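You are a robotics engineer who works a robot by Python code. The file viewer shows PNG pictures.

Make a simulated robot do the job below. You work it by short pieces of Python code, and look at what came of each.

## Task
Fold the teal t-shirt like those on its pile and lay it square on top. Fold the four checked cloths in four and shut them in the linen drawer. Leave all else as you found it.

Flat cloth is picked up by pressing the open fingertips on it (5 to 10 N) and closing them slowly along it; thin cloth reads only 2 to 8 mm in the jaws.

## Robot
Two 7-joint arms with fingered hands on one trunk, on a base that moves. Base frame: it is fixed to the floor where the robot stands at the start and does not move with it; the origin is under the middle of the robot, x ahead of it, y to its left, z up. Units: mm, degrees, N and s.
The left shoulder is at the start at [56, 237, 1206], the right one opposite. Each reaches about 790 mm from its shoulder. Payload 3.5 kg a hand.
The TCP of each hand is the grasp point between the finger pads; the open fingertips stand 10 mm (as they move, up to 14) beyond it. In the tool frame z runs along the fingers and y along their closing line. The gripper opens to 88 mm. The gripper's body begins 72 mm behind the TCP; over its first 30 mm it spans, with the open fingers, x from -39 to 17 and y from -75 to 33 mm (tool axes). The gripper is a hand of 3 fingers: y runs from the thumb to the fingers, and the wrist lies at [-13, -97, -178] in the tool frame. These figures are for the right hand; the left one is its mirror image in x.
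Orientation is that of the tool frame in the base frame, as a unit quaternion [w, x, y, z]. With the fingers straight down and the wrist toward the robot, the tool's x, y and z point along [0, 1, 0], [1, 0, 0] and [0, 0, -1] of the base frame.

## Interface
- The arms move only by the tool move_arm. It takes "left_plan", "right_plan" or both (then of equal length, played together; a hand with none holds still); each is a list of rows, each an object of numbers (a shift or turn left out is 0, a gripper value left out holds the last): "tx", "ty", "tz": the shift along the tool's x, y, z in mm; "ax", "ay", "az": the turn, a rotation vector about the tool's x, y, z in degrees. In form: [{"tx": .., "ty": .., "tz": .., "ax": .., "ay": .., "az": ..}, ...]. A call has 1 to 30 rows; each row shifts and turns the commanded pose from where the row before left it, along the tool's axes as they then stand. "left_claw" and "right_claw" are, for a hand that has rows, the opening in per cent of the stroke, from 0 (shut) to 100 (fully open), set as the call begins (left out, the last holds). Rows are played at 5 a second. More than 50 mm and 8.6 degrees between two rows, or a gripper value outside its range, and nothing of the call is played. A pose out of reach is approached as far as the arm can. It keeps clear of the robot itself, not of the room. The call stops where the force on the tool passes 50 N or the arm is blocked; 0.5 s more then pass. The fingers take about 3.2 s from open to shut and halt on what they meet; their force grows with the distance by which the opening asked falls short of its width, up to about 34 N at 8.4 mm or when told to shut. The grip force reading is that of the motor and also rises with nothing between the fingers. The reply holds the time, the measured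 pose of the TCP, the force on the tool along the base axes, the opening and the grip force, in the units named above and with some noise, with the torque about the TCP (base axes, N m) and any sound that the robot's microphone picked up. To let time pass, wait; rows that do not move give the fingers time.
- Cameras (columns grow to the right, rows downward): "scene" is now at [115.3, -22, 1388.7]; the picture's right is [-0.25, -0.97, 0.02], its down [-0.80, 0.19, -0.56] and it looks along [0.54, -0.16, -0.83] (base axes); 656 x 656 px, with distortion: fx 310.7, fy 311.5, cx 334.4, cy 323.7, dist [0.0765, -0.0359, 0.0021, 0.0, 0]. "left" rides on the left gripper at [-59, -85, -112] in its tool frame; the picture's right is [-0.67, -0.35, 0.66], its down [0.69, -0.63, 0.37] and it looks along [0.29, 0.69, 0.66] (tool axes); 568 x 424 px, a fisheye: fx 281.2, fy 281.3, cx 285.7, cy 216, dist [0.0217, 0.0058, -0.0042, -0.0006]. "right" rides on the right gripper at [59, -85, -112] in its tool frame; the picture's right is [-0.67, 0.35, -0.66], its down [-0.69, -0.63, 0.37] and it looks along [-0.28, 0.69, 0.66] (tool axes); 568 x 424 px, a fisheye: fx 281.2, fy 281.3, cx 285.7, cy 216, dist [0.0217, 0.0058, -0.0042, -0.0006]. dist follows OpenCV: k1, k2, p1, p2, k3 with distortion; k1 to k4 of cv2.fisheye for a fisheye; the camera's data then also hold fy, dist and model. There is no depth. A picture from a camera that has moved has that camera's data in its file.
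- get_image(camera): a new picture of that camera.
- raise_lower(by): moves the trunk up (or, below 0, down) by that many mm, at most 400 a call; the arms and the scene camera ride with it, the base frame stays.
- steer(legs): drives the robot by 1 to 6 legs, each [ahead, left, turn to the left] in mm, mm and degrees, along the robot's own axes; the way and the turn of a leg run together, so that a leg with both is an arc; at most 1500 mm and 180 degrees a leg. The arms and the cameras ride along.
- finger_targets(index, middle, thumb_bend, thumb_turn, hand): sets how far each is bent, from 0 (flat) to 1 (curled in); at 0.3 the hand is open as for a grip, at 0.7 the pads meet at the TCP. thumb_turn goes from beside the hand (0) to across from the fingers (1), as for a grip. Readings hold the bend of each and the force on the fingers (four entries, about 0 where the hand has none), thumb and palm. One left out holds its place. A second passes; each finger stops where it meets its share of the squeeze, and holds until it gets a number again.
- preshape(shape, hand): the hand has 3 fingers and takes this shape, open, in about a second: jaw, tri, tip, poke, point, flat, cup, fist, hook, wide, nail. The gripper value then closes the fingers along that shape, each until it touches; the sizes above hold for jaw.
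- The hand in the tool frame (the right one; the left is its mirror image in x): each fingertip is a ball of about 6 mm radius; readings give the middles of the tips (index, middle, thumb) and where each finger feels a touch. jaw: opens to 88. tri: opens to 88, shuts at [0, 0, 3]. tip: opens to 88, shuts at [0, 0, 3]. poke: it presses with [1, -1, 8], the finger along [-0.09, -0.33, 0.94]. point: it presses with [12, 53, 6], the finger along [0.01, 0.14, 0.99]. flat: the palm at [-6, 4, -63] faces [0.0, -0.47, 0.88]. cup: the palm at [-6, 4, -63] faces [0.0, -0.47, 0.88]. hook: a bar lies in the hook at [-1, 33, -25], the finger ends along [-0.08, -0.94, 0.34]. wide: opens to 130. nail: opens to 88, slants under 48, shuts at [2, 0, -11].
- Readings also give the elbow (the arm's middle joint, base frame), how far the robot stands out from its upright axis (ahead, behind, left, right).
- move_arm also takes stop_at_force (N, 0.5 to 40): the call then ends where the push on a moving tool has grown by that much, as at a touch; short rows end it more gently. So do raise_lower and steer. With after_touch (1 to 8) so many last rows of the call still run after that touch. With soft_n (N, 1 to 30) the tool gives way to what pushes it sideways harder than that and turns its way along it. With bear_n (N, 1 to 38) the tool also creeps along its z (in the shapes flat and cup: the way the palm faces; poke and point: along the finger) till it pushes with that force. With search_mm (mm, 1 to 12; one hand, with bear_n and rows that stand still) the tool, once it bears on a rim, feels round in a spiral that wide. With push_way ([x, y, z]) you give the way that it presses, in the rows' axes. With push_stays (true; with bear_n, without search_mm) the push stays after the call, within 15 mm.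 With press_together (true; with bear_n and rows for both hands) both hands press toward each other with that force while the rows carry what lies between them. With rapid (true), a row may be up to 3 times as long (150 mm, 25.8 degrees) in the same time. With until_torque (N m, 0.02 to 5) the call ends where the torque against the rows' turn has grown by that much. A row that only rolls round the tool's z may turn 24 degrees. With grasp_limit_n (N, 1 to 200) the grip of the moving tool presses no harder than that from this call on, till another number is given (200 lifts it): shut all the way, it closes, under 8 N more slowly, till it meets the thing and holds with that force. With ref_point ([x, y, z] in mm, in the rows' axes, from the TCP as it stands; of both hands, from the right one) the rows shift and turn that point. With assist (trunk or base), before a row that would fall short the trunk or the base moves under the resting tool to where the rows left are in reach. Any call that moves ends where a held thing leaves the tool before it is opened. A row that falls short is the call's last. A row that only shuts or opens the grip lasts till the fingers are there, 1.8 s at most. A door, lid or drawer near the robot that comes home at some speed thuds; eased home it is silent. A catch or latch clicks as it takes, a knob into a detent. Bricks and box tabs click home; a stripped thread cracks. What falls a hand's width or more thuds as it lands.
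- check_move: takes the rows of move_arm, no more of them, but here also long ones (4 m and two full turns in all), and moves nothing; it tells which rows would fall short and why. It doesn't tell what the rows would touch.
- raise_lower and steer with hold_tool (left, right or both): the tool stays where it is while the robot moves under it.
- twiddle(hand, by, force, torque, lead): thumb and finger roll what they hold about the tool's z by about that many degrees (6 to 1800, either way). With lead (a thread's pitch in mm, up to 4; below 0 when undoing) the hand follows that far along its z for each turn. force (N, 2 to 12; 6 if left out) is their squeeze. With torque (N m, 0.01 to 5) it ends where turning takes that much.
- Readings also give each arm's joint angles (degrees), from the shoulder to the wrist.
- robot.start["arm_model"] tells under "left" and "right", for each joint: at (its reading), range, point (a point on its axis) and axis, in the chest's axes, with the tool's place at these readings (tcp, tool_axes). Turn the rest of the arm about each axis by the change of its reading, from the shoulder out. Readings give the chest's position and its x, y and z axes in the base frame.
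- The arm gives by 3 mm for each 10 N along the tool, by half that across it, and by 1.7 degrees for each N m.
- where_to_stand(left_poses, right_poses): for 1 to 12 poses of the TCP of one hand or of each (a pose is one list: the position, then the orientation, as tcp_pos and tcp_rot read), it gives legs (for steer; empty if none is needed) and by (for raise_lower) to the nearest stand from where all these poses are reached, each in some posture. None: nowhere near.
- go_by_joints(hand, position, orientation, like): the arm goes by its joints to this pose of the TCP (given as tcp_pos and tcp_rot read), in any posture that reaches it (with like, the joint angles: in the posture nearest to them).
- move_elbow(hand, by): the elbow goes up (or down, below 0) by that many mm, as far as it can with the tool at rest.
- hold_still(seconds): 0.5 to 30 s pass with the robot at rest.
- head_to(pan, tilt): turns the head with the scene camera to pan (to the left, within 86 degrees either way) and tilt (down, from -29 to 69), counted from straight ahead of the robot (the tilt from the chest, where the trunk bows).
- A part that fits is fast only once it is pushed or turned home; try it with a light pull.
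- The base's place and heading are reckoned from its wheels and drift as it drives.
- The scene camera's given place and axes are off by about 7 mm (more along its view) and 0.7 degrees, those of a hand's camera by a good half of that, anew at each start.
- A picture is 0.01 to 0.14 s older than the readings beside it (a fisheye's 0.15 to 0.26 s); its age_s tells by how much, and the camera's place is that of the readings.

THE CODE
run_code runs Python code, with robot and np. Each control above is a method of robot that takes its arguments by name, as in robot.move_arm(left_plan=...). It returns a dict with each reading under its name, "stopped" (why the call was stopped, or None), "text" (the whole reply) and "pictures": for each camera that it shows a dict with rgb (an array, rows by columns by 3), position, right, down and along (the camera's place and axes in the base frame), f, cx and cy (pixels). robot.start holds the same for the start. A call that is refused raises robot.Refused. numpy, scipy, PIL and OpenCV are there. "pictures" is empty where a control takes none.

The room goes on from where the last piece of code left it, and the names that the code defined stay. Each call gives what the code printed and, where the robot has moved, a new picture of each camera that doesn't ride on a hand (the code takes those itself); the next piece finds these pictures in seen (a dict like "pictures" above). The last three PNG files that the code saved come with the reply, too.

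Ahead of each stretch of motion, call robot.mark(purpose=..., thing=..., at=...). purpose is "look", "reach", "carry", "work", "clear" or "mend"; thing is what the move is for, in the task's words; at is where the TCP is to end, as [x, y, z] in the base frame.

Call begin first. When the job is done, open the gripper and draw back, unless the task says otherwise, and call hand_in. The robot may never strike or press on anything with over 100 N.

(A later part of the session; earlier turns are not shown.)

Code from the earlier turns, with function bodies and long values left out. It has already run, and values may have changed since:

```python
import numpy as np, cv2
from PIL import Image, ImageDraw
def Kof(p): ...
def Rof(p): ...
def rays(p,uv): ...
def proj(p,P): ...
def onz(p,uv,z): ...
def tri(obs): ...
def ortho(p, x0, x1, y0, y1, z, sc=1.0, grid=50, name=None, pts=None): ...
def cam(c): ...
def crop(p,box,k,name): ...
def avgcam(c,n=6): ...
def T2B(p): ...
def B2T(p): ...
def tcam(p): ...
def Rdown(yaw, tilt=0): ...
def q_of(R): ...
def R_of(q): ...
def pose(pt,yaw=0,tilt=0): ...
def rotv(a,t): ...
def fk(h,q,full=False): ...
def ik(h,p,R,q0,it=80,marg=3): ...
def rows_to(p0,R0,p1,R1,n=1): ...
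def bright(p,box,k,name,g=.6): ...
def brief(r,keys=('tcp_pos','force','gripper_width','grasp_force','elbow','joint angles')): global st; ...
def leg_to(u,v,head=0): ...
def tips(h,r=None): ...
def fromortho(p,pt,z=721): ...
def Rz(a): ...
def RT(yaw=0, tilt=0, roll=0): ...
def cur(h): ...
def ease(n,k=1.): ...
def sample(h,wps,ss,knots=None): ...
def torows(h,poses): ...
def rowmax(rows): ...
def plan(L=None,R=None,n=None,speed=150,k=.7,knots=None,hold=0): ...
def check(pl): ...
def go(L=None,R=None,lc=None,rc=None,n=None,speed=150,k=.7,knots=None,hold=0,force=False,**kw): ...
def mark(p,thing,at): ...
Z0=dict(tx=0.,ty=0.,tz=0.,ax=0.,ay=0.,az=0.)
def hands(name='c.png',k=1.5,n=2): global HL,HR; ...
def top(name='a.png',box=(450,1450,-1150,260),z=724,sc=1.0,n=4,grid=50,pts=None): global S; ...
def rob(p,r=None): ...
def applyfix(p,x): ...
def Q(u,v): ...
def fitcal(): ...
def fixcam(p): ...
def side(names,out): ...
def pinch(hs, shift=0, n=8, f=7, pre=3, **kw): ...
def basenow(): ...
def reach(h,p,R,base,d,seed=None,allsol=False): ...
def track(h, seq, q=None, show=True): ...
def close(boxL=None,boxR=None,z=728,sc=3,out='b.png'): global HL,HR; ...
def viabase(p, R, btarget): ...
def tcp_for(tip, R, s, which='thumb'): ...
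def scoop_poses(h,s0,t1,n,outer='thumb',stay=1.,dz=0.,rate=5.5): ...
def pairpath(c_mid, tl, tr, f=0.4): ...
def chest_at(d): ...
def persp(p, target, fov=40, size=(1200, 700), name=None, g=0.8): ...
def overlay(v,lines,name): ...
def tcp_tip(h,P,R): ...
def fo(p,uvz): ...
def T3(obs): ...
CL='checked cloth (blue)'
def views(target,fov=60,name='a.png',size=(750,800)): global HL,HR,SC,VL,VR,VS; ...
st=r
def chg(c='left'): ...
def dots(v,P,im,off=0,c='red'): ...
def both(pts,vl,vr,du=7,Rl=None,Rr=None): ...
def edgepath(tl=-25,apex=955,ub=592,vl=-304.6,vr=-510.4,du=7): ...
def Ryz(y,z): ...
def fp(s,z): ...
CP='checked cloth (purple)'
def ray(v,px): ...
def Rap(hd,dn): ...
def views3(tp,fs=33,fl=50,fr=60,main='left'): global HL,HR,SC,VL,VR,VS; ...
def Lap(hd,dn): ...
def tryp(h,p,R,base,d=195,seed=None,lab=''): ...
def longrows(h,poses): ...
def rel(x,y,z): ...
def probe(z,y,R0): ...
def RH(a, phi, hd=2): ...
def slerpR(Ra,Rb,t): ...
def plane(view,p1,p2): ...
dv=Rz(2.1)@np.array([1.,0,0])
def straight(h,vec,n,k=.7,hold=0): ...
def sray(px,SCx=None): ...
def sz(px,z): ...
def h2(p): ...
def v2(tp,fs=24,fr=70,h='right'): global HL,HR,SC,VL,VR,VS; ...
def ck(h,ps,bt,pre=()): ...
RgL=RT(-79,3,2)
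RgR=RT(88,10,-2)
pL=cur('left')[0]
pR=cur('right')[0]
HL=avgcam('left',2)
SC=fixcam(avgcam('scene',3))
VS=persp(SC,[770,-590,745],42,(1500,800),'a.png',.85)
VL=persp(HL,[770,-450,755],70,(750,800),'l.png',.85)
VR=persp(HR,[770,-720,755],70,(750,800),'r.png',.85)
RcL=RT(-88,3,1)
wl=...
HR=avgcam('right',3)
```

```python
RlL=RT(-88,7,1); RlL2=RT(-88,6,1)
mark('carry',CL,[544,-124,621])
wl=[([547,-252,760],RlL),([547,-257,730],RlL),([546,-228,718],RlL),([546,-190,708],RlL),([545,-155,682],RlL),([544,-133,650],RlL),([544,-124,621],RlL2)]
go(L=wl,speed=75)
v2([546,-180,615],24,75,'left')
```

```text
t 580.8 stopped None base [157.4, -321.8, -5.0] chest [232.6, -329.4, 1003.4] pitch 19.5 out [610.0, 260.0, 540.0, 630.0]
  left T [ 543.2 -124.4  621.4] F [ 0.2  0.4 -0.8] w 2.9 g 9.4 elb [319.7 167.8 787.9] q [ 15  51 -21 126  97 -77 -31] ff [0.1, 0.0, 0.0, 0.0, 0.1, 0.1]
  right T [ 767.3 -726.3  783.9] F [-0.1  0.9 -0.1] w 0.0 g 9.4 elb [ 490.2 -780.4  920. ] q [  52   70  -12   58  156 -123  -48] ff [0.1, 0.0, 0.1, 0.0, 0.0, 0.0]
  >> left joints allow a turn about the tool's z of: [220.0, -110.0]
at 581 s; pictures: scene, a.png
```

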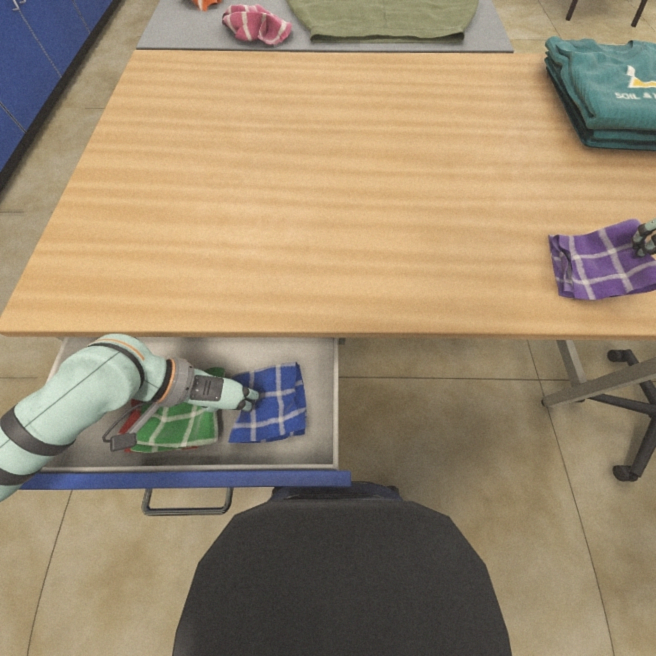

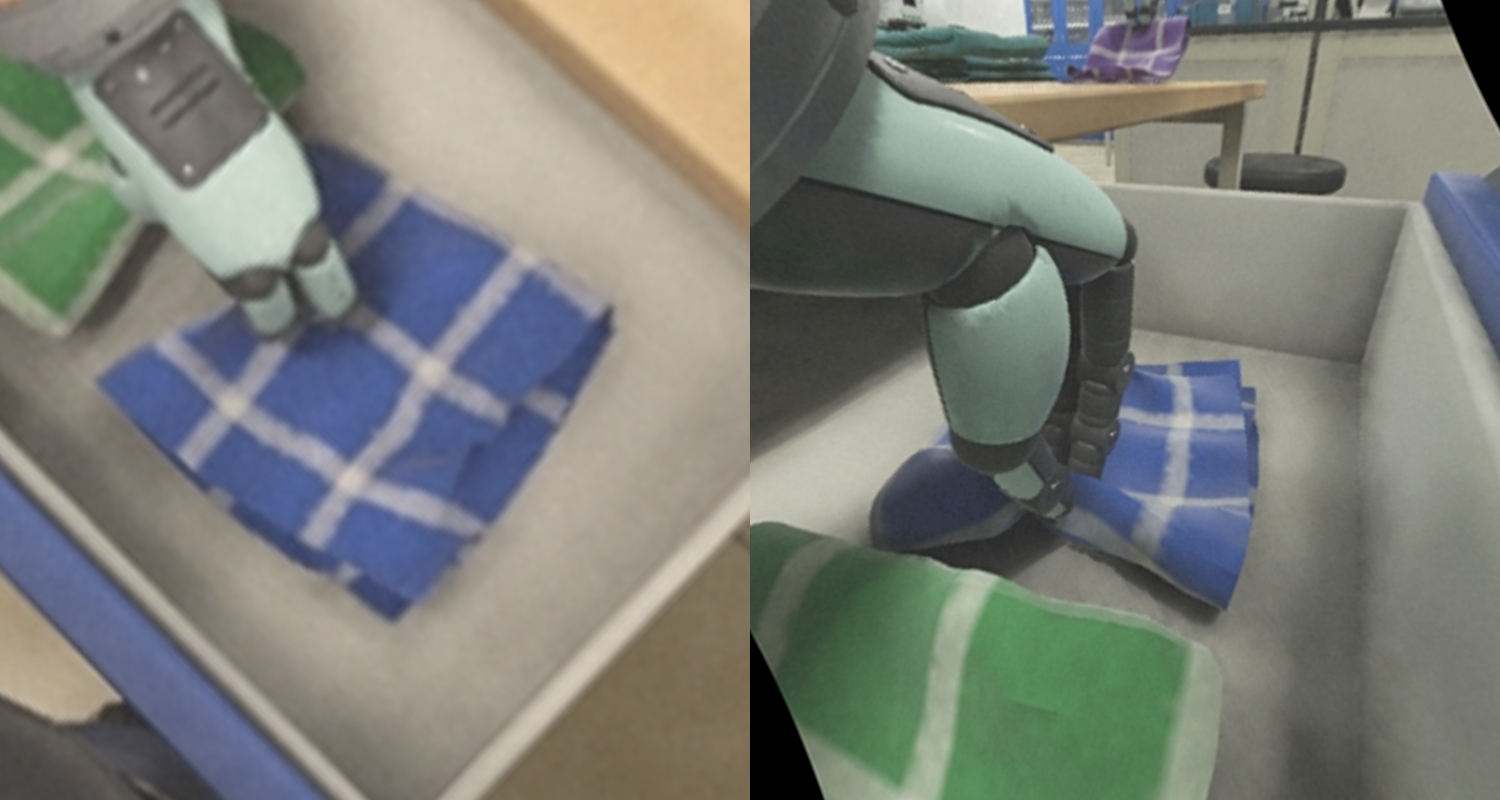

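```python
mark('clear',CL,[542,-112,705])
r=robot.move_arm(left_plan=[Z0]*2,left_claw=30); brief(r)
go(L=[([543,-122,655],RlL2),([542,-112,705],RlL2)],n=5)
v2([546,-170,615],24,70,'left')
ortho(tcam(SC),420,660,-300,0,612,sc=4,grid=25,name='b.png')
```

```text
t 581.9 stopped None base [157.4, -321.8, -5.0] chest [232.7, -329.4, 1003.4] pitch 19.5 out [610.0, 260.0, 540.0, 630.0]
  left T [ 543.  -123.8  621.1] F [ 0.3  0.4 -0.6] w 27.1 g 0.0 elb [319.7 167.8 787.9] q [ 15  51 -21 126  97 -77 -31] ff [0.1, 0.0, 0.0, 0.0, 0.0, 0.0]
  right T [ 767.4 -726.3  783.8] F [-0.2  0.9 -0.1] w 0.0 g 8.6 elb [ 490.2 -780.4  920. ] q [  52   70  -12   58  156 -123  -48] ff [0.1, 0.0, 0.0, 0.0, 0.0, 0.1]
  >> left_mean force: [0.32, 0.4, -0.56]
  >> right_mean force: [-0.03, 0.86, -0.13]
  >> left joints allow a turn about the tool's z of: [220.0, -110.0]
t 583.5 stopped None base [157.4, -321.8, -5.0] chest [232.9, -329.4, 1003.3] pitch 19.5 out [610.0, 260.0, 570.0, 630.0]
  left T [ 542.4 -112.5  705.4] F [-0.5  0.7 -1.4] w 27.4 g 0.1 elb [340.7 201.7 836. ] q [ 18  62 -14 136 108 -79 -20] ff [0.0, 0.0, 0.0, 0.0, 0.0, 0.0]
  right T [ 767.3 -726.2  783.8] F [-0.1  1.  -0.1] w 0.0 g 8.9 elb [ 490.2 -780.4  920. ] q [  52   70  -12   58  156 -123  -48] ff [0.1, 0.0, 0.1, 0.0, 0.0, 0.1]
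  >> left joints allow a turn about the tool's z of: [200.0, -20.0]
at 583 s; pictures: scene, a.png, b.png
```

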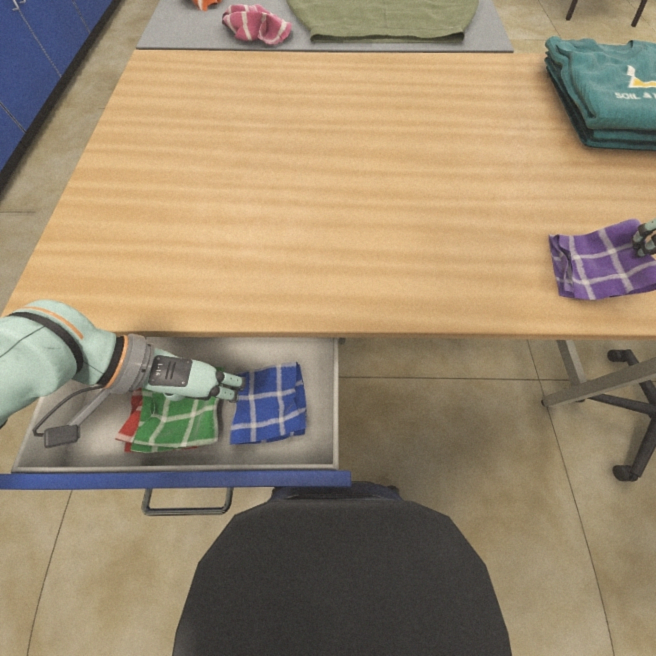

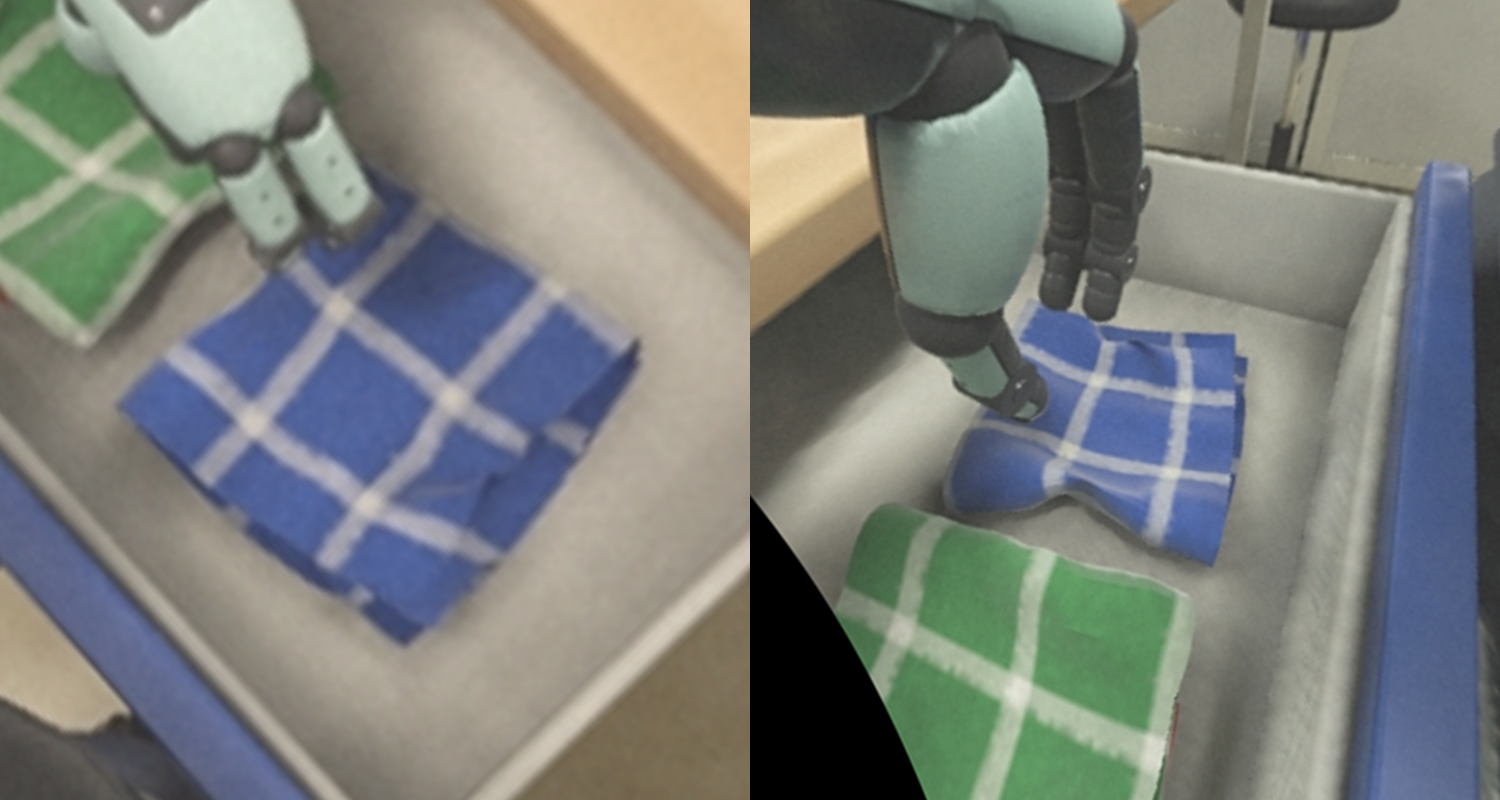

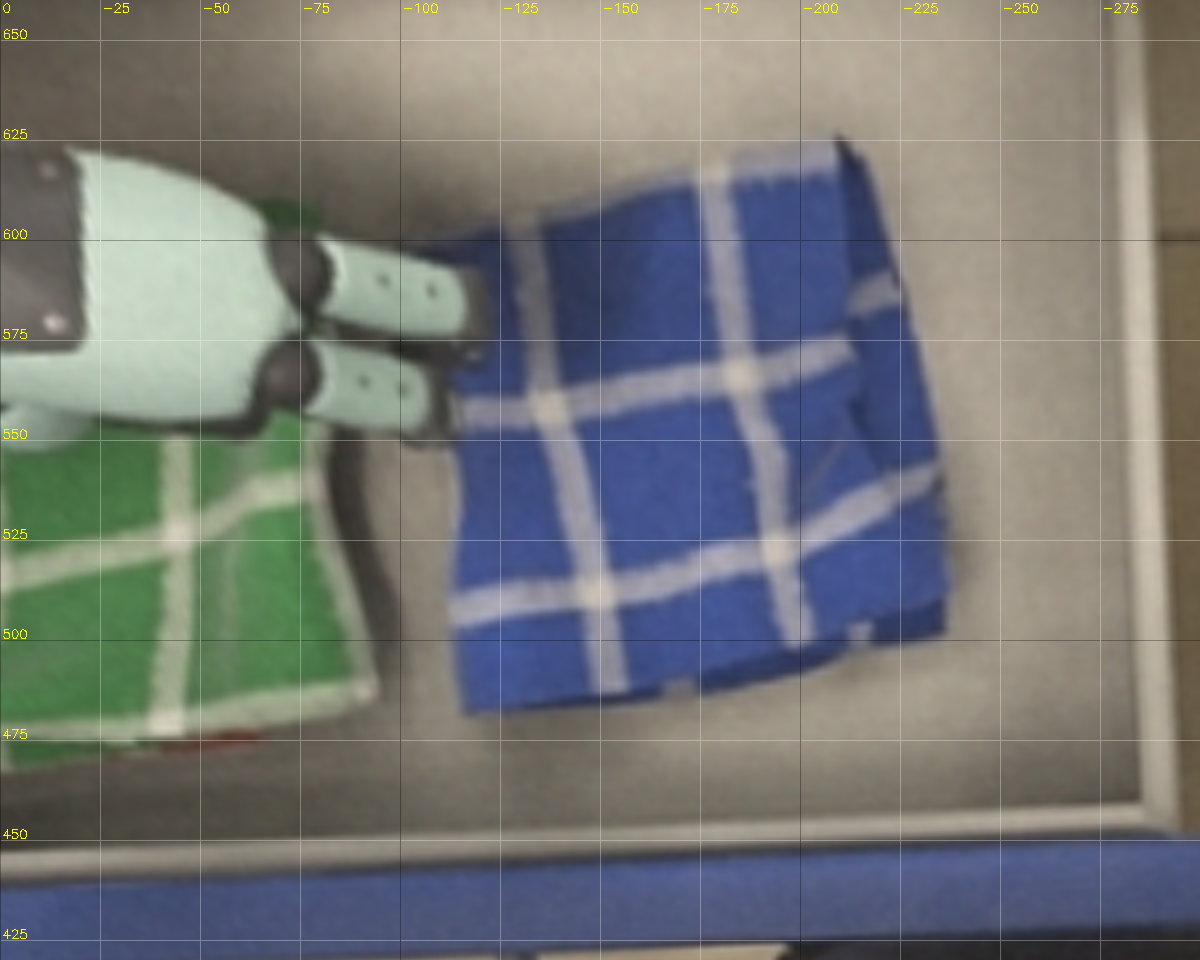

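```python
RcR=RT(93,5,-1)
mark('carry',CP,[554,-218,640])
wr=[([765,-700,835],RgR),([738,-660,872],slerpR(RgR,RcR,.3)),([640,-370,872],RcR),([558,-135,838],RcR),([550,-118,792],RcR)]
wl=[([530,-40,740],RT(-84,6,1)),([500,60,755],RT(-72,8,1))]
go(L=wl,R=wr,speed=150,hold=1)
v2([550,-118,720],36,80,'right')
HL=avgcam('left',2); VL=persp(HL,[550,-120,705],55,(900,800),'c.png',.85)
```

```text
t 589.9 stopped None base [157.4, -321.8, -5.0] chest [232.8, -327.1, 1002.7] pitch 19.6 out [480.0, 260.0, 580.0, 300.0]
  left T [500.4  59.9 753.8] F [-0.3 -0.4 -1.1] w 27.4 g 0.1 elb [185.4 210.5 901. ] q [-23  62  36 129 136 -86 -39] ff [0.0, 0.0, 0.1, 0.0, 0.1, 0.0]
  right T [ 552.7 -118.2  791.5] F [ 1.5 -1.  -0.5] w 0.0 g 9.2 elb [ 611.5 -500.3  873. ] q [ 83  17 -59 112  83 -82  36] ff [0.0, 0.0, 0.0, 0.1, 0.0, 0.0]
  >> left joints allow a turn about the tool's z of: [160.0, -50.0]
  >> right joints allow a turn about the tool's z of: [90.0, -110.0]
at 590 s; pictures: scene, a.png, c.png
```

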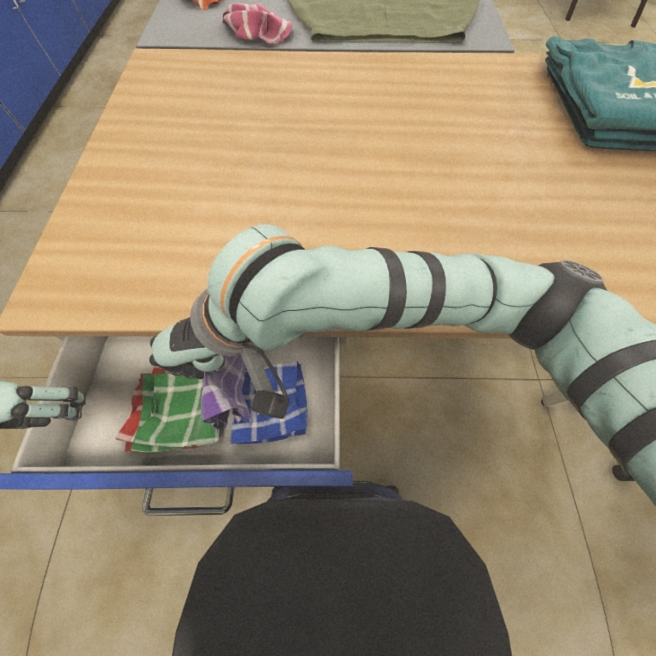

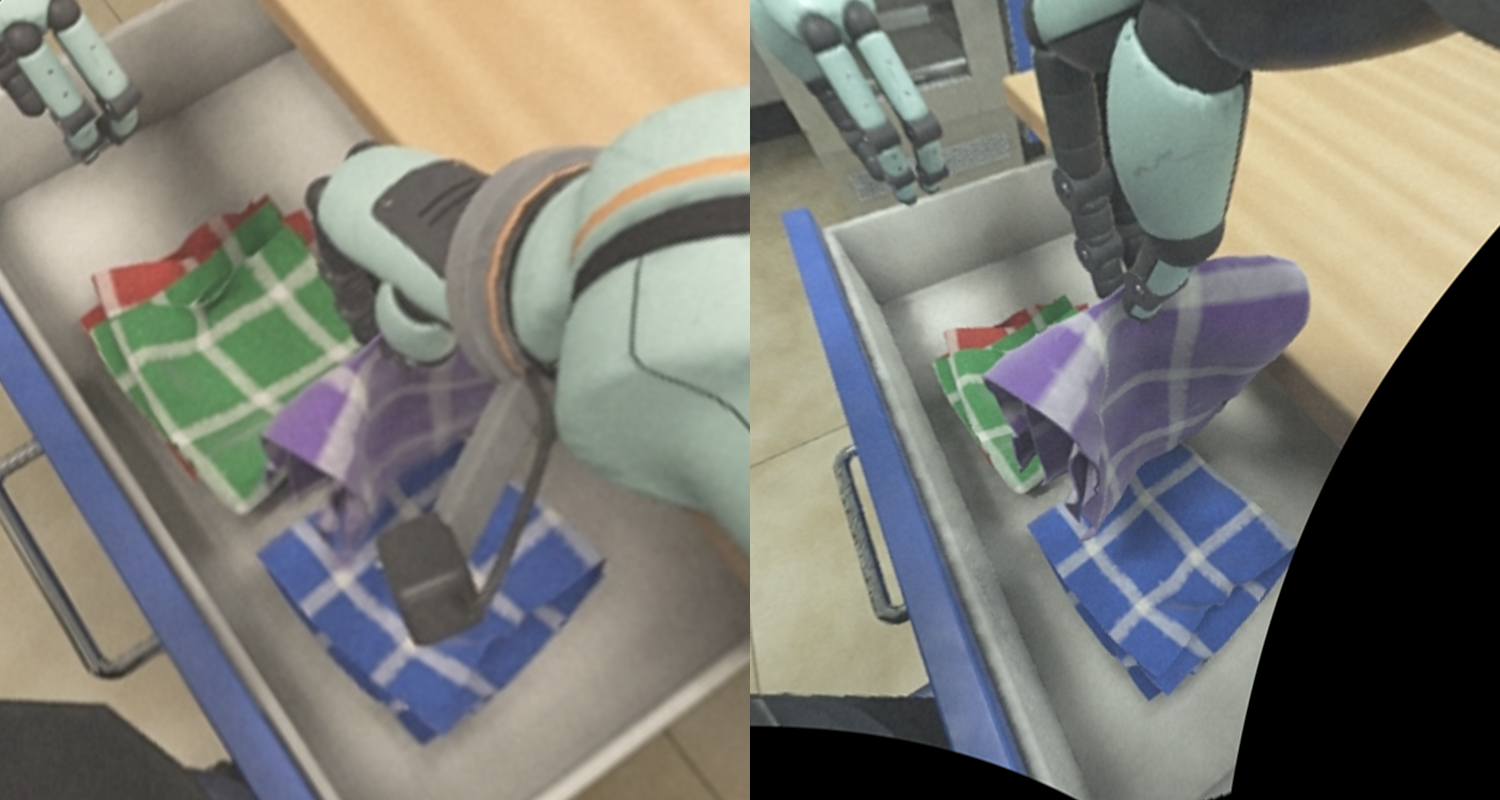

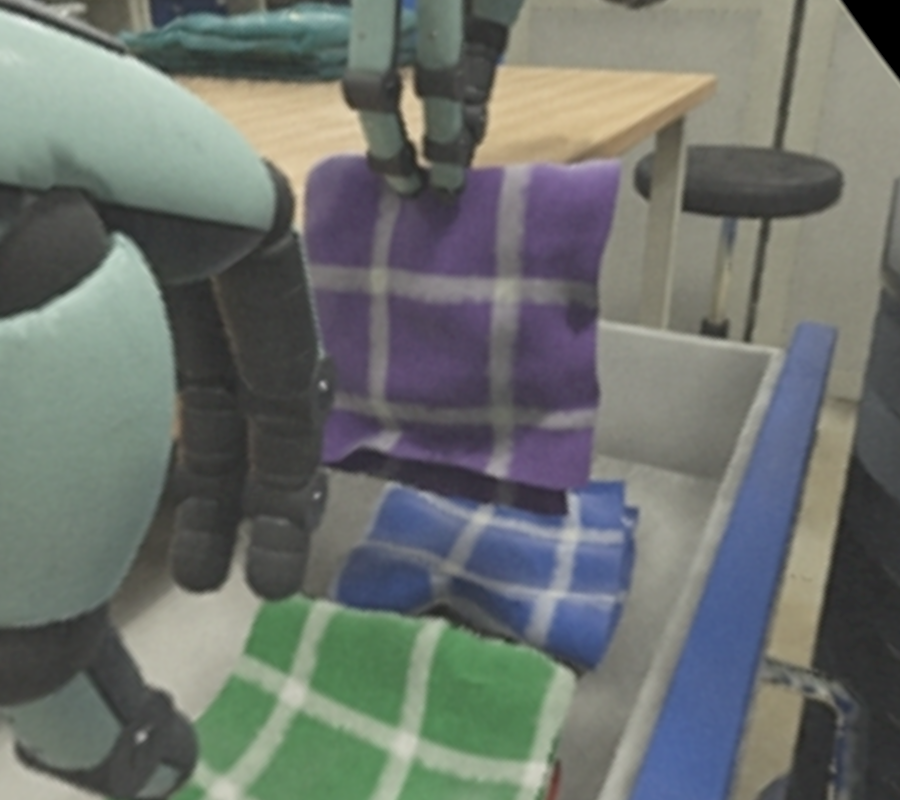

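```python
print('top-half near corner'); T3([(VL,(588,486)),(VR,(1020-750,466))])
print('bottom-half near corner'); T3([(VS,(340,562)),(VR,(1088-750,542))])
print('2nd'); T3([(VL,(566,513)),(VR,(1068-750,506))])
print('spine near'); T3([(VL,(620,162)),(VR,(1075-750,435))])
print('blue near-left'); T3([(VS,(258,553)),(VR,(1028-750,526)),(VL,(597,668))])
print('blue far right top'); T3([(VS,(602,563)),(VR,(1293-750,548)),(VL,(390,488))])
for px in [(1225,408),(1170,450)]:
    o,d=ray(VR,(px[0]-750,px[1])); print(px,[np.round(o+d*(z-o[2])/d[2]) for z in (655,665,675)])
```

```text
top-half near corner
[ 492.8 -110.7  689.8] [2.1 2.1]
bottom-half near corner
[ 509.9 -150.6  650.8] [1.3 1.3]
2nd
[ 506.7 -130.6  662.1] [1.8 1.8]
spine near
[ 508.5 -161.7  790.7] [3.2 3.2]
blue near-left
[ 482.6 -112.7  608.6] [2.3 2.5 1.1]
blue far right top
[ 631.4 -205.   592.1] [3.1 2.6 2. ]
(1225, 408) [array([ 622., -117.,  655.]), array([ 617., -122.,  665.]), array([ 612., -126.,  675.])]
(1170, 450) [array([ 576., -126.,  655.]), array([ 573., -129.,  665.]), array([ 570., -133.,  675.])]
at 590 s; pictures: none, as the robot has not moved
```

```python
Ra=RT(95,5,-1); Rb_=RT(97,0,-1); Rc_=RT(97,-10,-1)
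mark('carry',CP,[557,-211,640])
wr=[([549,-90,775],Ra),([548,-86,753],Ra),([550,-115,743],Ra),([552,-152,726],Ra),([555,-186,698],Rb_),([557,-206,666],Rc_),([557,-211,640],Rc_)]
go(R=wr,speed=70)
v2([552,-170,625],24,75,'right')
HL=avgcam('left',2); VL=persp(HL,[552,-160,625],40,(1000,700),'c.png',.85)
```

```text
t 594.3 stopped None base [157.4, -321.8, -5.0] chest [232.5, -327.2, 1003.1] pitch 19.5 out [450.0, 260.0, 580.0, 330.0]
  left T [500.4  60.1 753.7] F [-0.2 -0.3 -1.1] w 27.4 g 0.0 elb [185.4 210.5 901. ] q [-23  62  36 129 136 -86 -39] ff [0.0, 0.0, 0.0, 0.1, 0.0, 0.0]
  right T [ 557.5 -211.2  640.2] F [ 0.4 -2.   1. ] w 0.0 g 8.8 elb [ 582.1 -563.4  824. ] q [ 71  25 -72 110  77 -81  23] ff [0.0, 0.1, 0.0, 0.1, 0.0, 0.1]
  >> right joints allow a turn about the tool's z of: [100.0, -160.0]
at 594 s; pictures: scene, a.png, c.png
```

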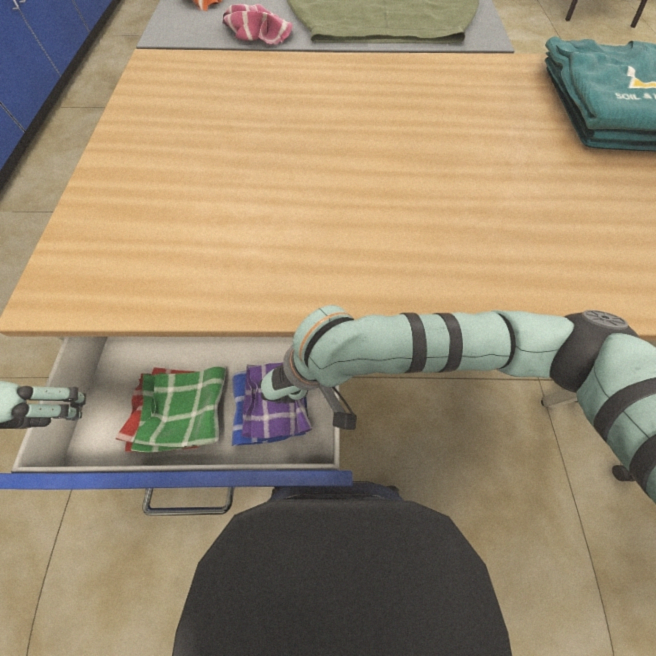

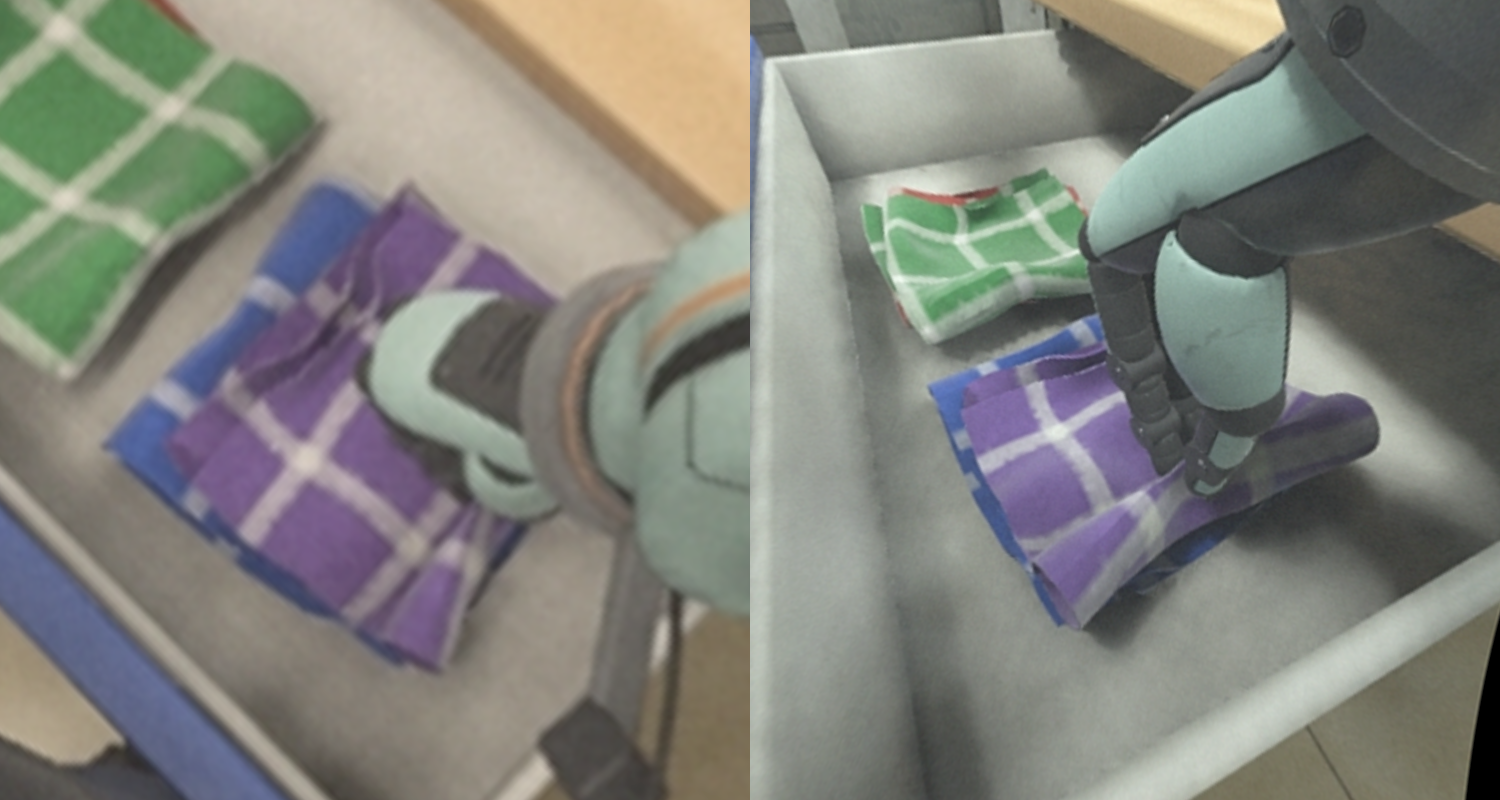

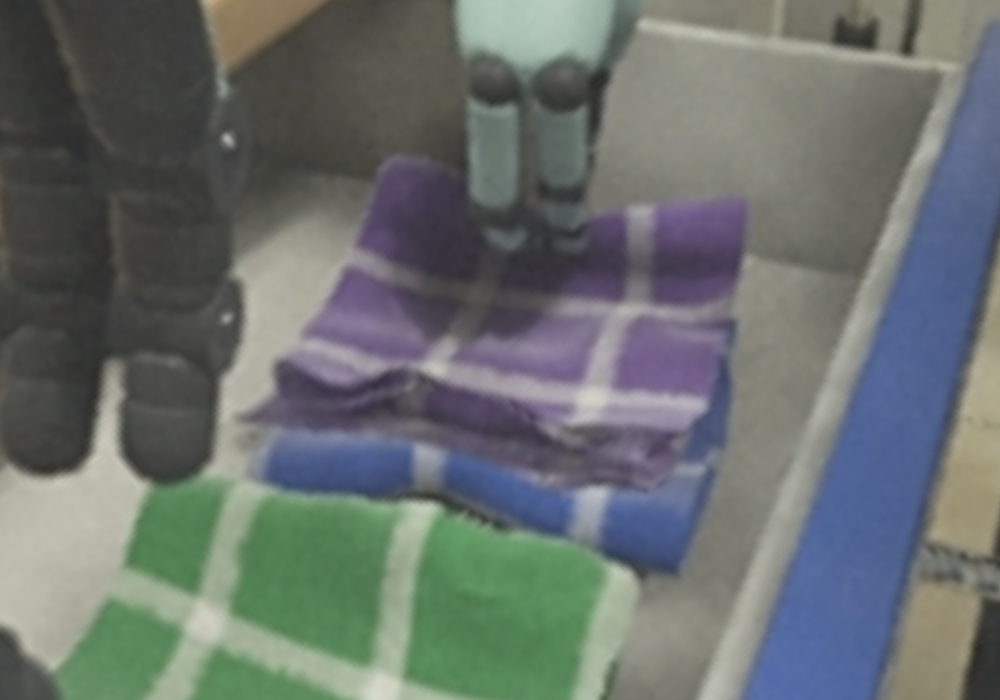

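```python
mark('clear',CP,[556,-260,760])
r=robot.move_arm(right_plan=[Z0]*2,right_claw=32); brief(r)
go(R=[([557,-213,675],Rc_),([556,-235,725],RT(94,-3,-1)),([555,-285,752],RT(90,3,-1))],n=7)
v2([552,-170,625],24,60,'right')
HL=avgcam('left',3); VL=persp(HL,[545,-100,625],62,(1100,800),'c.png',.85)
ortho(tcam(SC),420,660,-300,110,625,sc=3.6,grid=25,name='b.png')
```

```text
t 595.6 stopped None base [157.4, -321.8, -5.0] chest [232.5, -327.2, 1003.1] pitch 19.5 out [450.0, 260.0, 580.0, 330.0]
  left T [500.4  60.  753.7] F [-0.2 -0.5 -1.1] w 27.4 g 0.1 elb [185.4 210.5 901. ] q [-23  62  36 129 136 -86 -39] ff [0.1, 0.0, 0.0, 0.1, 0.0, 0.0]
  right T [ 557.4 -211.2  640.4] F [ 0.4 -1.9  0.9] w 27.6 g 0.0 elb [ 582.1 -563.4  824. ] q [ 71  25 -72 110  77 -81  23] ff [0.0, 0.0, 0.0, 0.0, 0.1, 0.0]
  >> left_mean force: [-0.32, -0.37, -1.09]
  >> right_mean force: [0.2, -1.89, 0.89]
  >> right joints allow a turn about the tool's z of: [100.0, -160.0]
t 597.5 stopped None base [157.4, -321.8, -5.0] chest [232.3, -327.8, 1003.1] pitch 19.5 out [440.0, 260.0, 580.0, 450.0]
  left T [500.3  60.  753.7] F [ 0.7 -0.4 -1. ] w 27.4 g 0.0 elb [185.4 210.5 901. ] q [-23  62  36 129 136 -86 -40] ff [0.0, 0.1, 0.1, 0.0, 0.0, 0.0]
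  right T [ 554.7 -284.5  752.6] F [ 0.3 -0.4 -0.9] w 27.6 g 0.1 elb [ 570.4 -671.6  866. ] q [ 68  47 -56 136  84 -77  29] ff [0.0, 0.0, 0.2, 0.1, 0.1, 0.0]
  >> right joints allow a turn about the tool's z of: [70.0, -270.0]
at 597 s; pictures: scene, a.png, c.png, b.png
```

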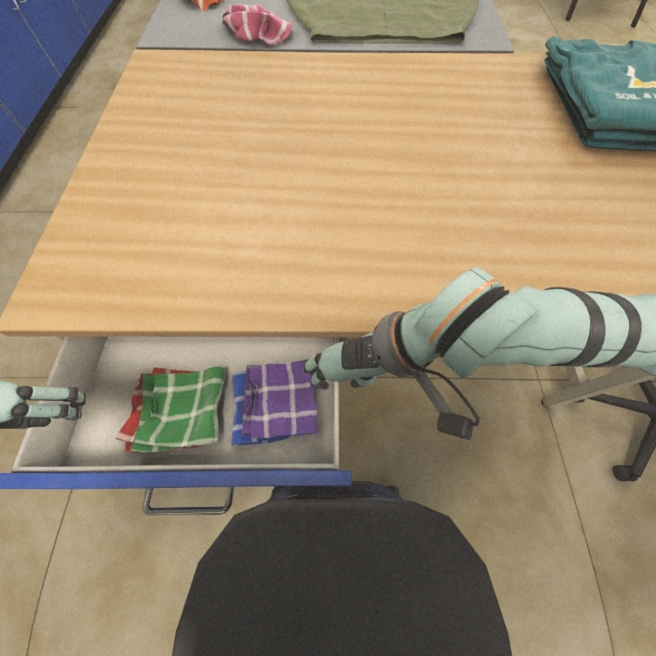

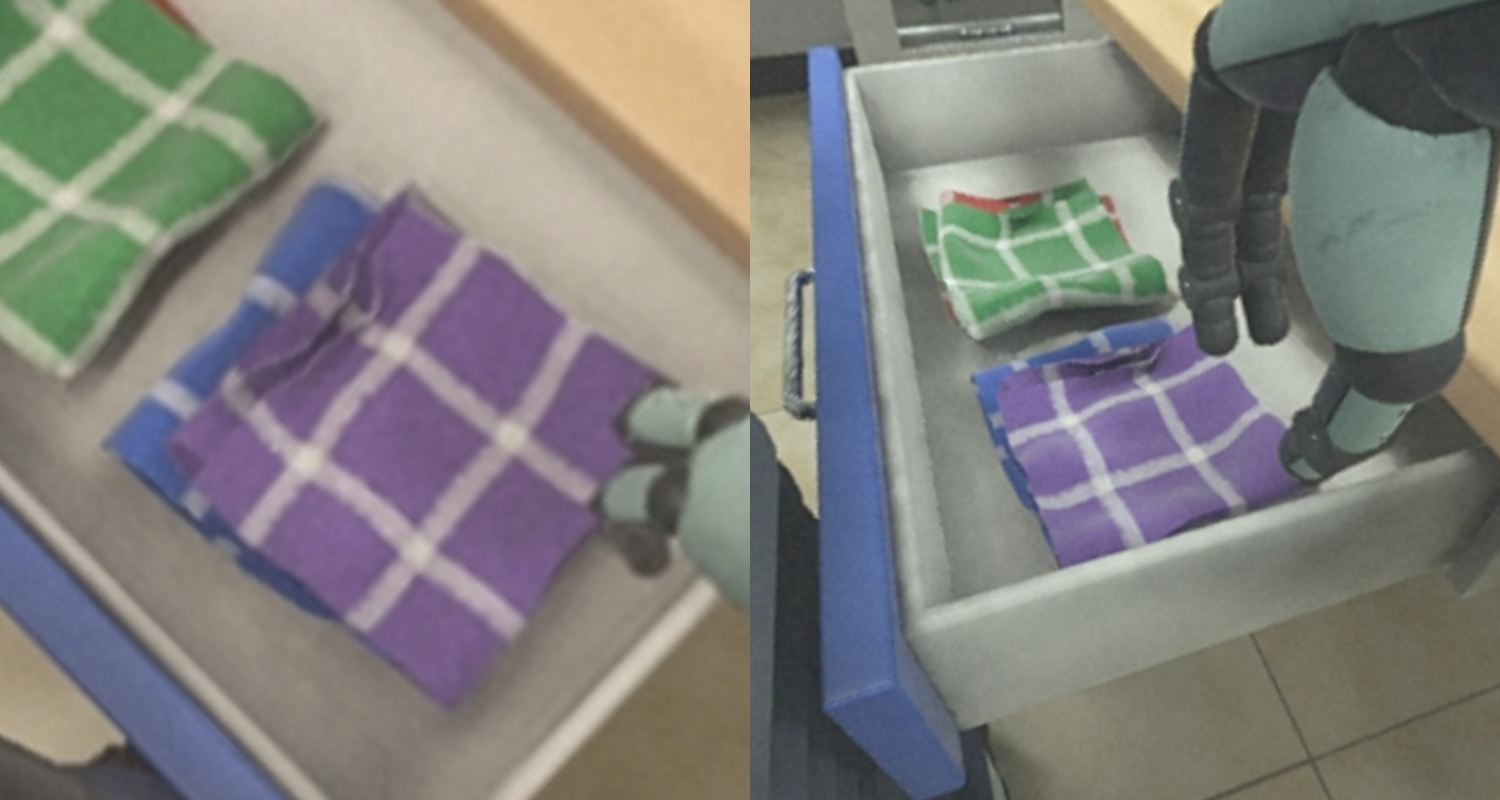

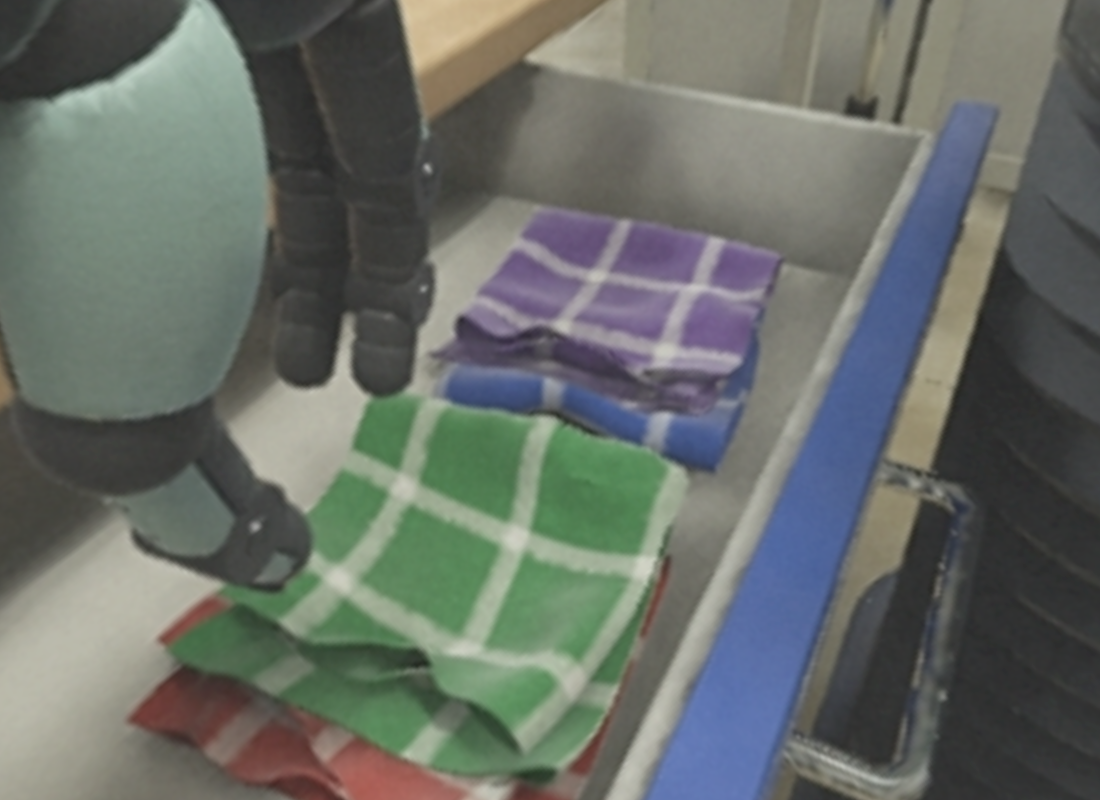

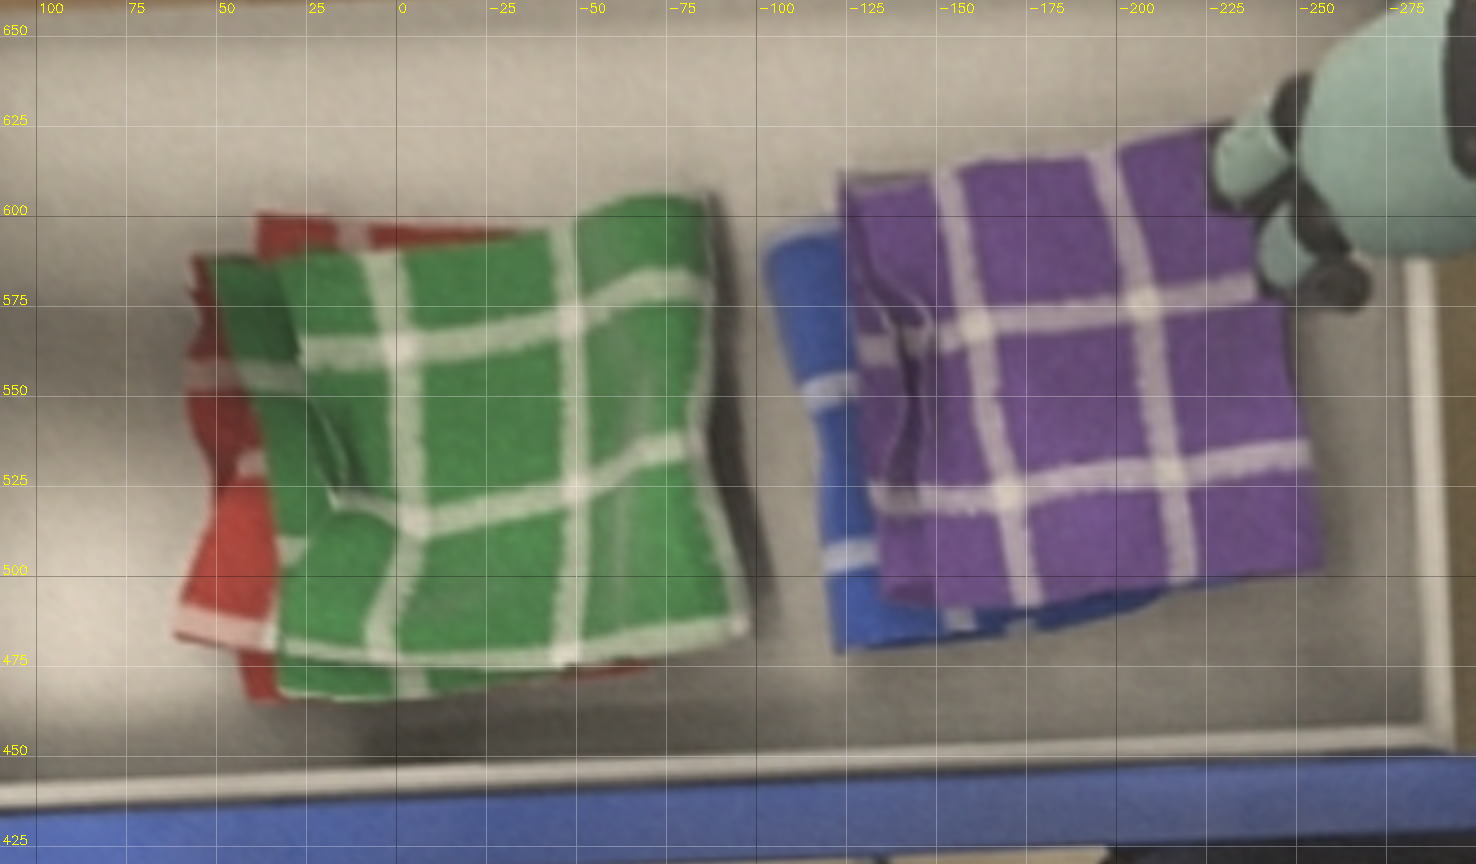

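```python
print('stack tops'); T3([(VS,(310,456)),(VR,(1063-750,420))]); T3([(VS,(65,200)),(VR,(1018-750,275))]); T3([(VS,(238,68)),(VR,(1135-750,258))])
Rp=RH(40,-25); pL,R0L=cur('left'); pR,R0R=cur('right')
Pp=np.array([394.,-62,662])
wl=[([440,45,748],slerpR(R0L,Rp,.35)),([388,-8,716],slerpR(R0L,Rp,.78)),(Pp,Rp)]
wr=[([560,-440,745],RT(82,6,0))]
print(robot.check_move(left_plan=longrows('left',wl+[(Pp+dv*120,Rp),(Pp+dv*236,Rp)]))['text'].split('\n')[0])
pl=plan(L=wl,R=wr,speed=110); print(len(pl['left_plan']),check(pl))
ss=sample('left',wl,np.linspace(0,1,10),None)
q=track('left',[None]+[(p,Rr,basenow(),195) for p,Rr in ss[1:]]+[(Pp+dv*236,Rp,basenow(),195)])
```

```text
stack tops
[ 523.1 -168.5  618.8] [2.2 2.2]
[521.9 -48.  619.3] [2.5 2.5]
[596.1 -49.8 618.4] [3. 3.]
every row is in reach
15 (True, 'every row is in reach')
left [475.6  56.9 752.7] err 0.1 q [-28  51  39 131 136 -84 -42] elb [137.6 180.7 879.4]
left [453.2  50.3 750.2] err 0.1 q [-33  40  42 134 137 -82 -46] elb [ 94.8 137.6 863.8]
left [433.3  41.7 746.5] err 0.1 q [-37  29  42 135 139 -81 -50] elb [ 61.3  87.1 852.9]
left [412.   27.  738.6] err 0.1 q [-41  17  40 136 140 -80 -55] elb [ 35.7  25.5 847.2]
left [394.4   8.4 727.3] err 0.1 q [-44   6  36 135 143 -81 -61] elb [ 23.8 -38.6 846.2]
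left [388.   -9.8 714.7] err 0.1 q [-46  -4  32 133 144 -81 -66] elb [ 26.8 -91.8 844.5]
left [388.3 -26.9 699.9] err 0.0 q [-47 -10  29 131 144 -82 -69] elb [  35.4 -124.9  841.7]
left [389.9 -44.3 682.1] err 0.0 q [-47 -16  25 128 143 -83 -73] elb [  47.6 -154.8  839. ]
left [394. -62. 662.] err 0.1 q [-47 -20  21 123 144 -83 -78] elb [  58.3 -175.2  837.4]
left [629.8 -53.4 662. ] err 0.0 q [ -6 -12  22 118 103 -54 -59] elb [ 193.3 -109.1  712.4]
at 597 s; pictures: scene
```

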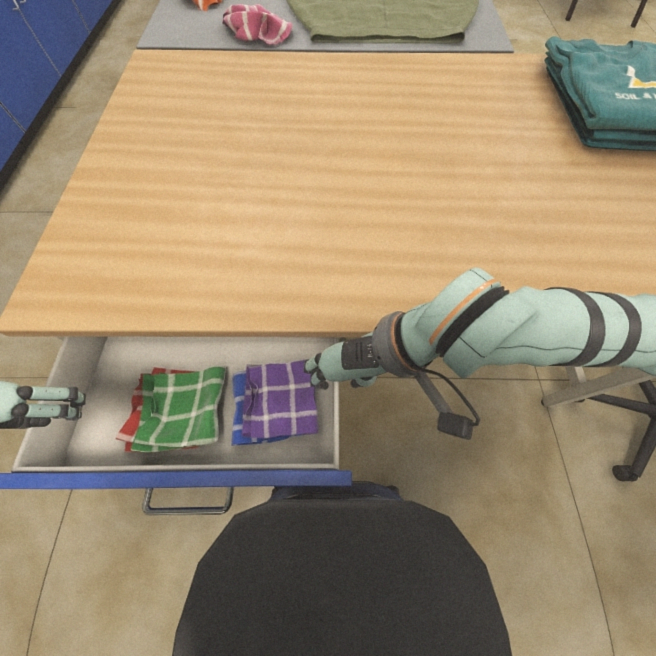

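```python
Rp=RH(42,-32); Pp=np.array([394.,-52,662])
wl=[([440,52,748],slerpR(R0L,Rp,.33)),([388,2,716],slerpR(R0L,Rp,.76)),(Pp,Rp)]
print(robot.check_move(left_plan=longrows('left',wl+[(Pp+dv*120,Rp),(Pp+dv*236,Rp)]))['text'].split('\n')[0])
mark('reach','linen drawer',Pp+dv*14)
go(L=wl,R=wr,speed=110,lc=0,rc=100)
v2([420,-55,660],30,70,'left')
print(B2T(tips('left')))
```

```text
every row is in reach
t 601.5 stopped None base [157.4, -321.8, -5.0] chest [230.1, -329.2, 1005.1] pitch 19.3 out [400.0, 260.0, 400.0, 580.0]
  left T [394.1 -51.6 661.9] F [-1.4 -0.3 -1.4] w 0.0 g 3.2 elb [ 28.5 -99.2 847. ] q [-48  -3  16 121 151 -73 -81] ff [0.0, 0.0, 0.1, 0.0, 0.0, 0.0]
  right T [ 559.3 -439.5  743.7] F [1.6 0.2 1.6] w 82.1 g 0.2 elb [ 434.9 -813.5  947. ] q [ 40  82 -37 143  96 -50  -3] ff [0.0, 0.0, 0.1, 0.0, 0.1, 0.1]
  >> left joints allow a turn about the tool's z of: [140.0, -10.0]
  >> right joints allow a turn about the tool's z of: [0.0, -210.0]
[[395.5 -57.  663.5]
 [400.3 -44.5 657.3]
 [392.2 -52.6 656.4]]
at 602 s; pictures: scene, a.png
```

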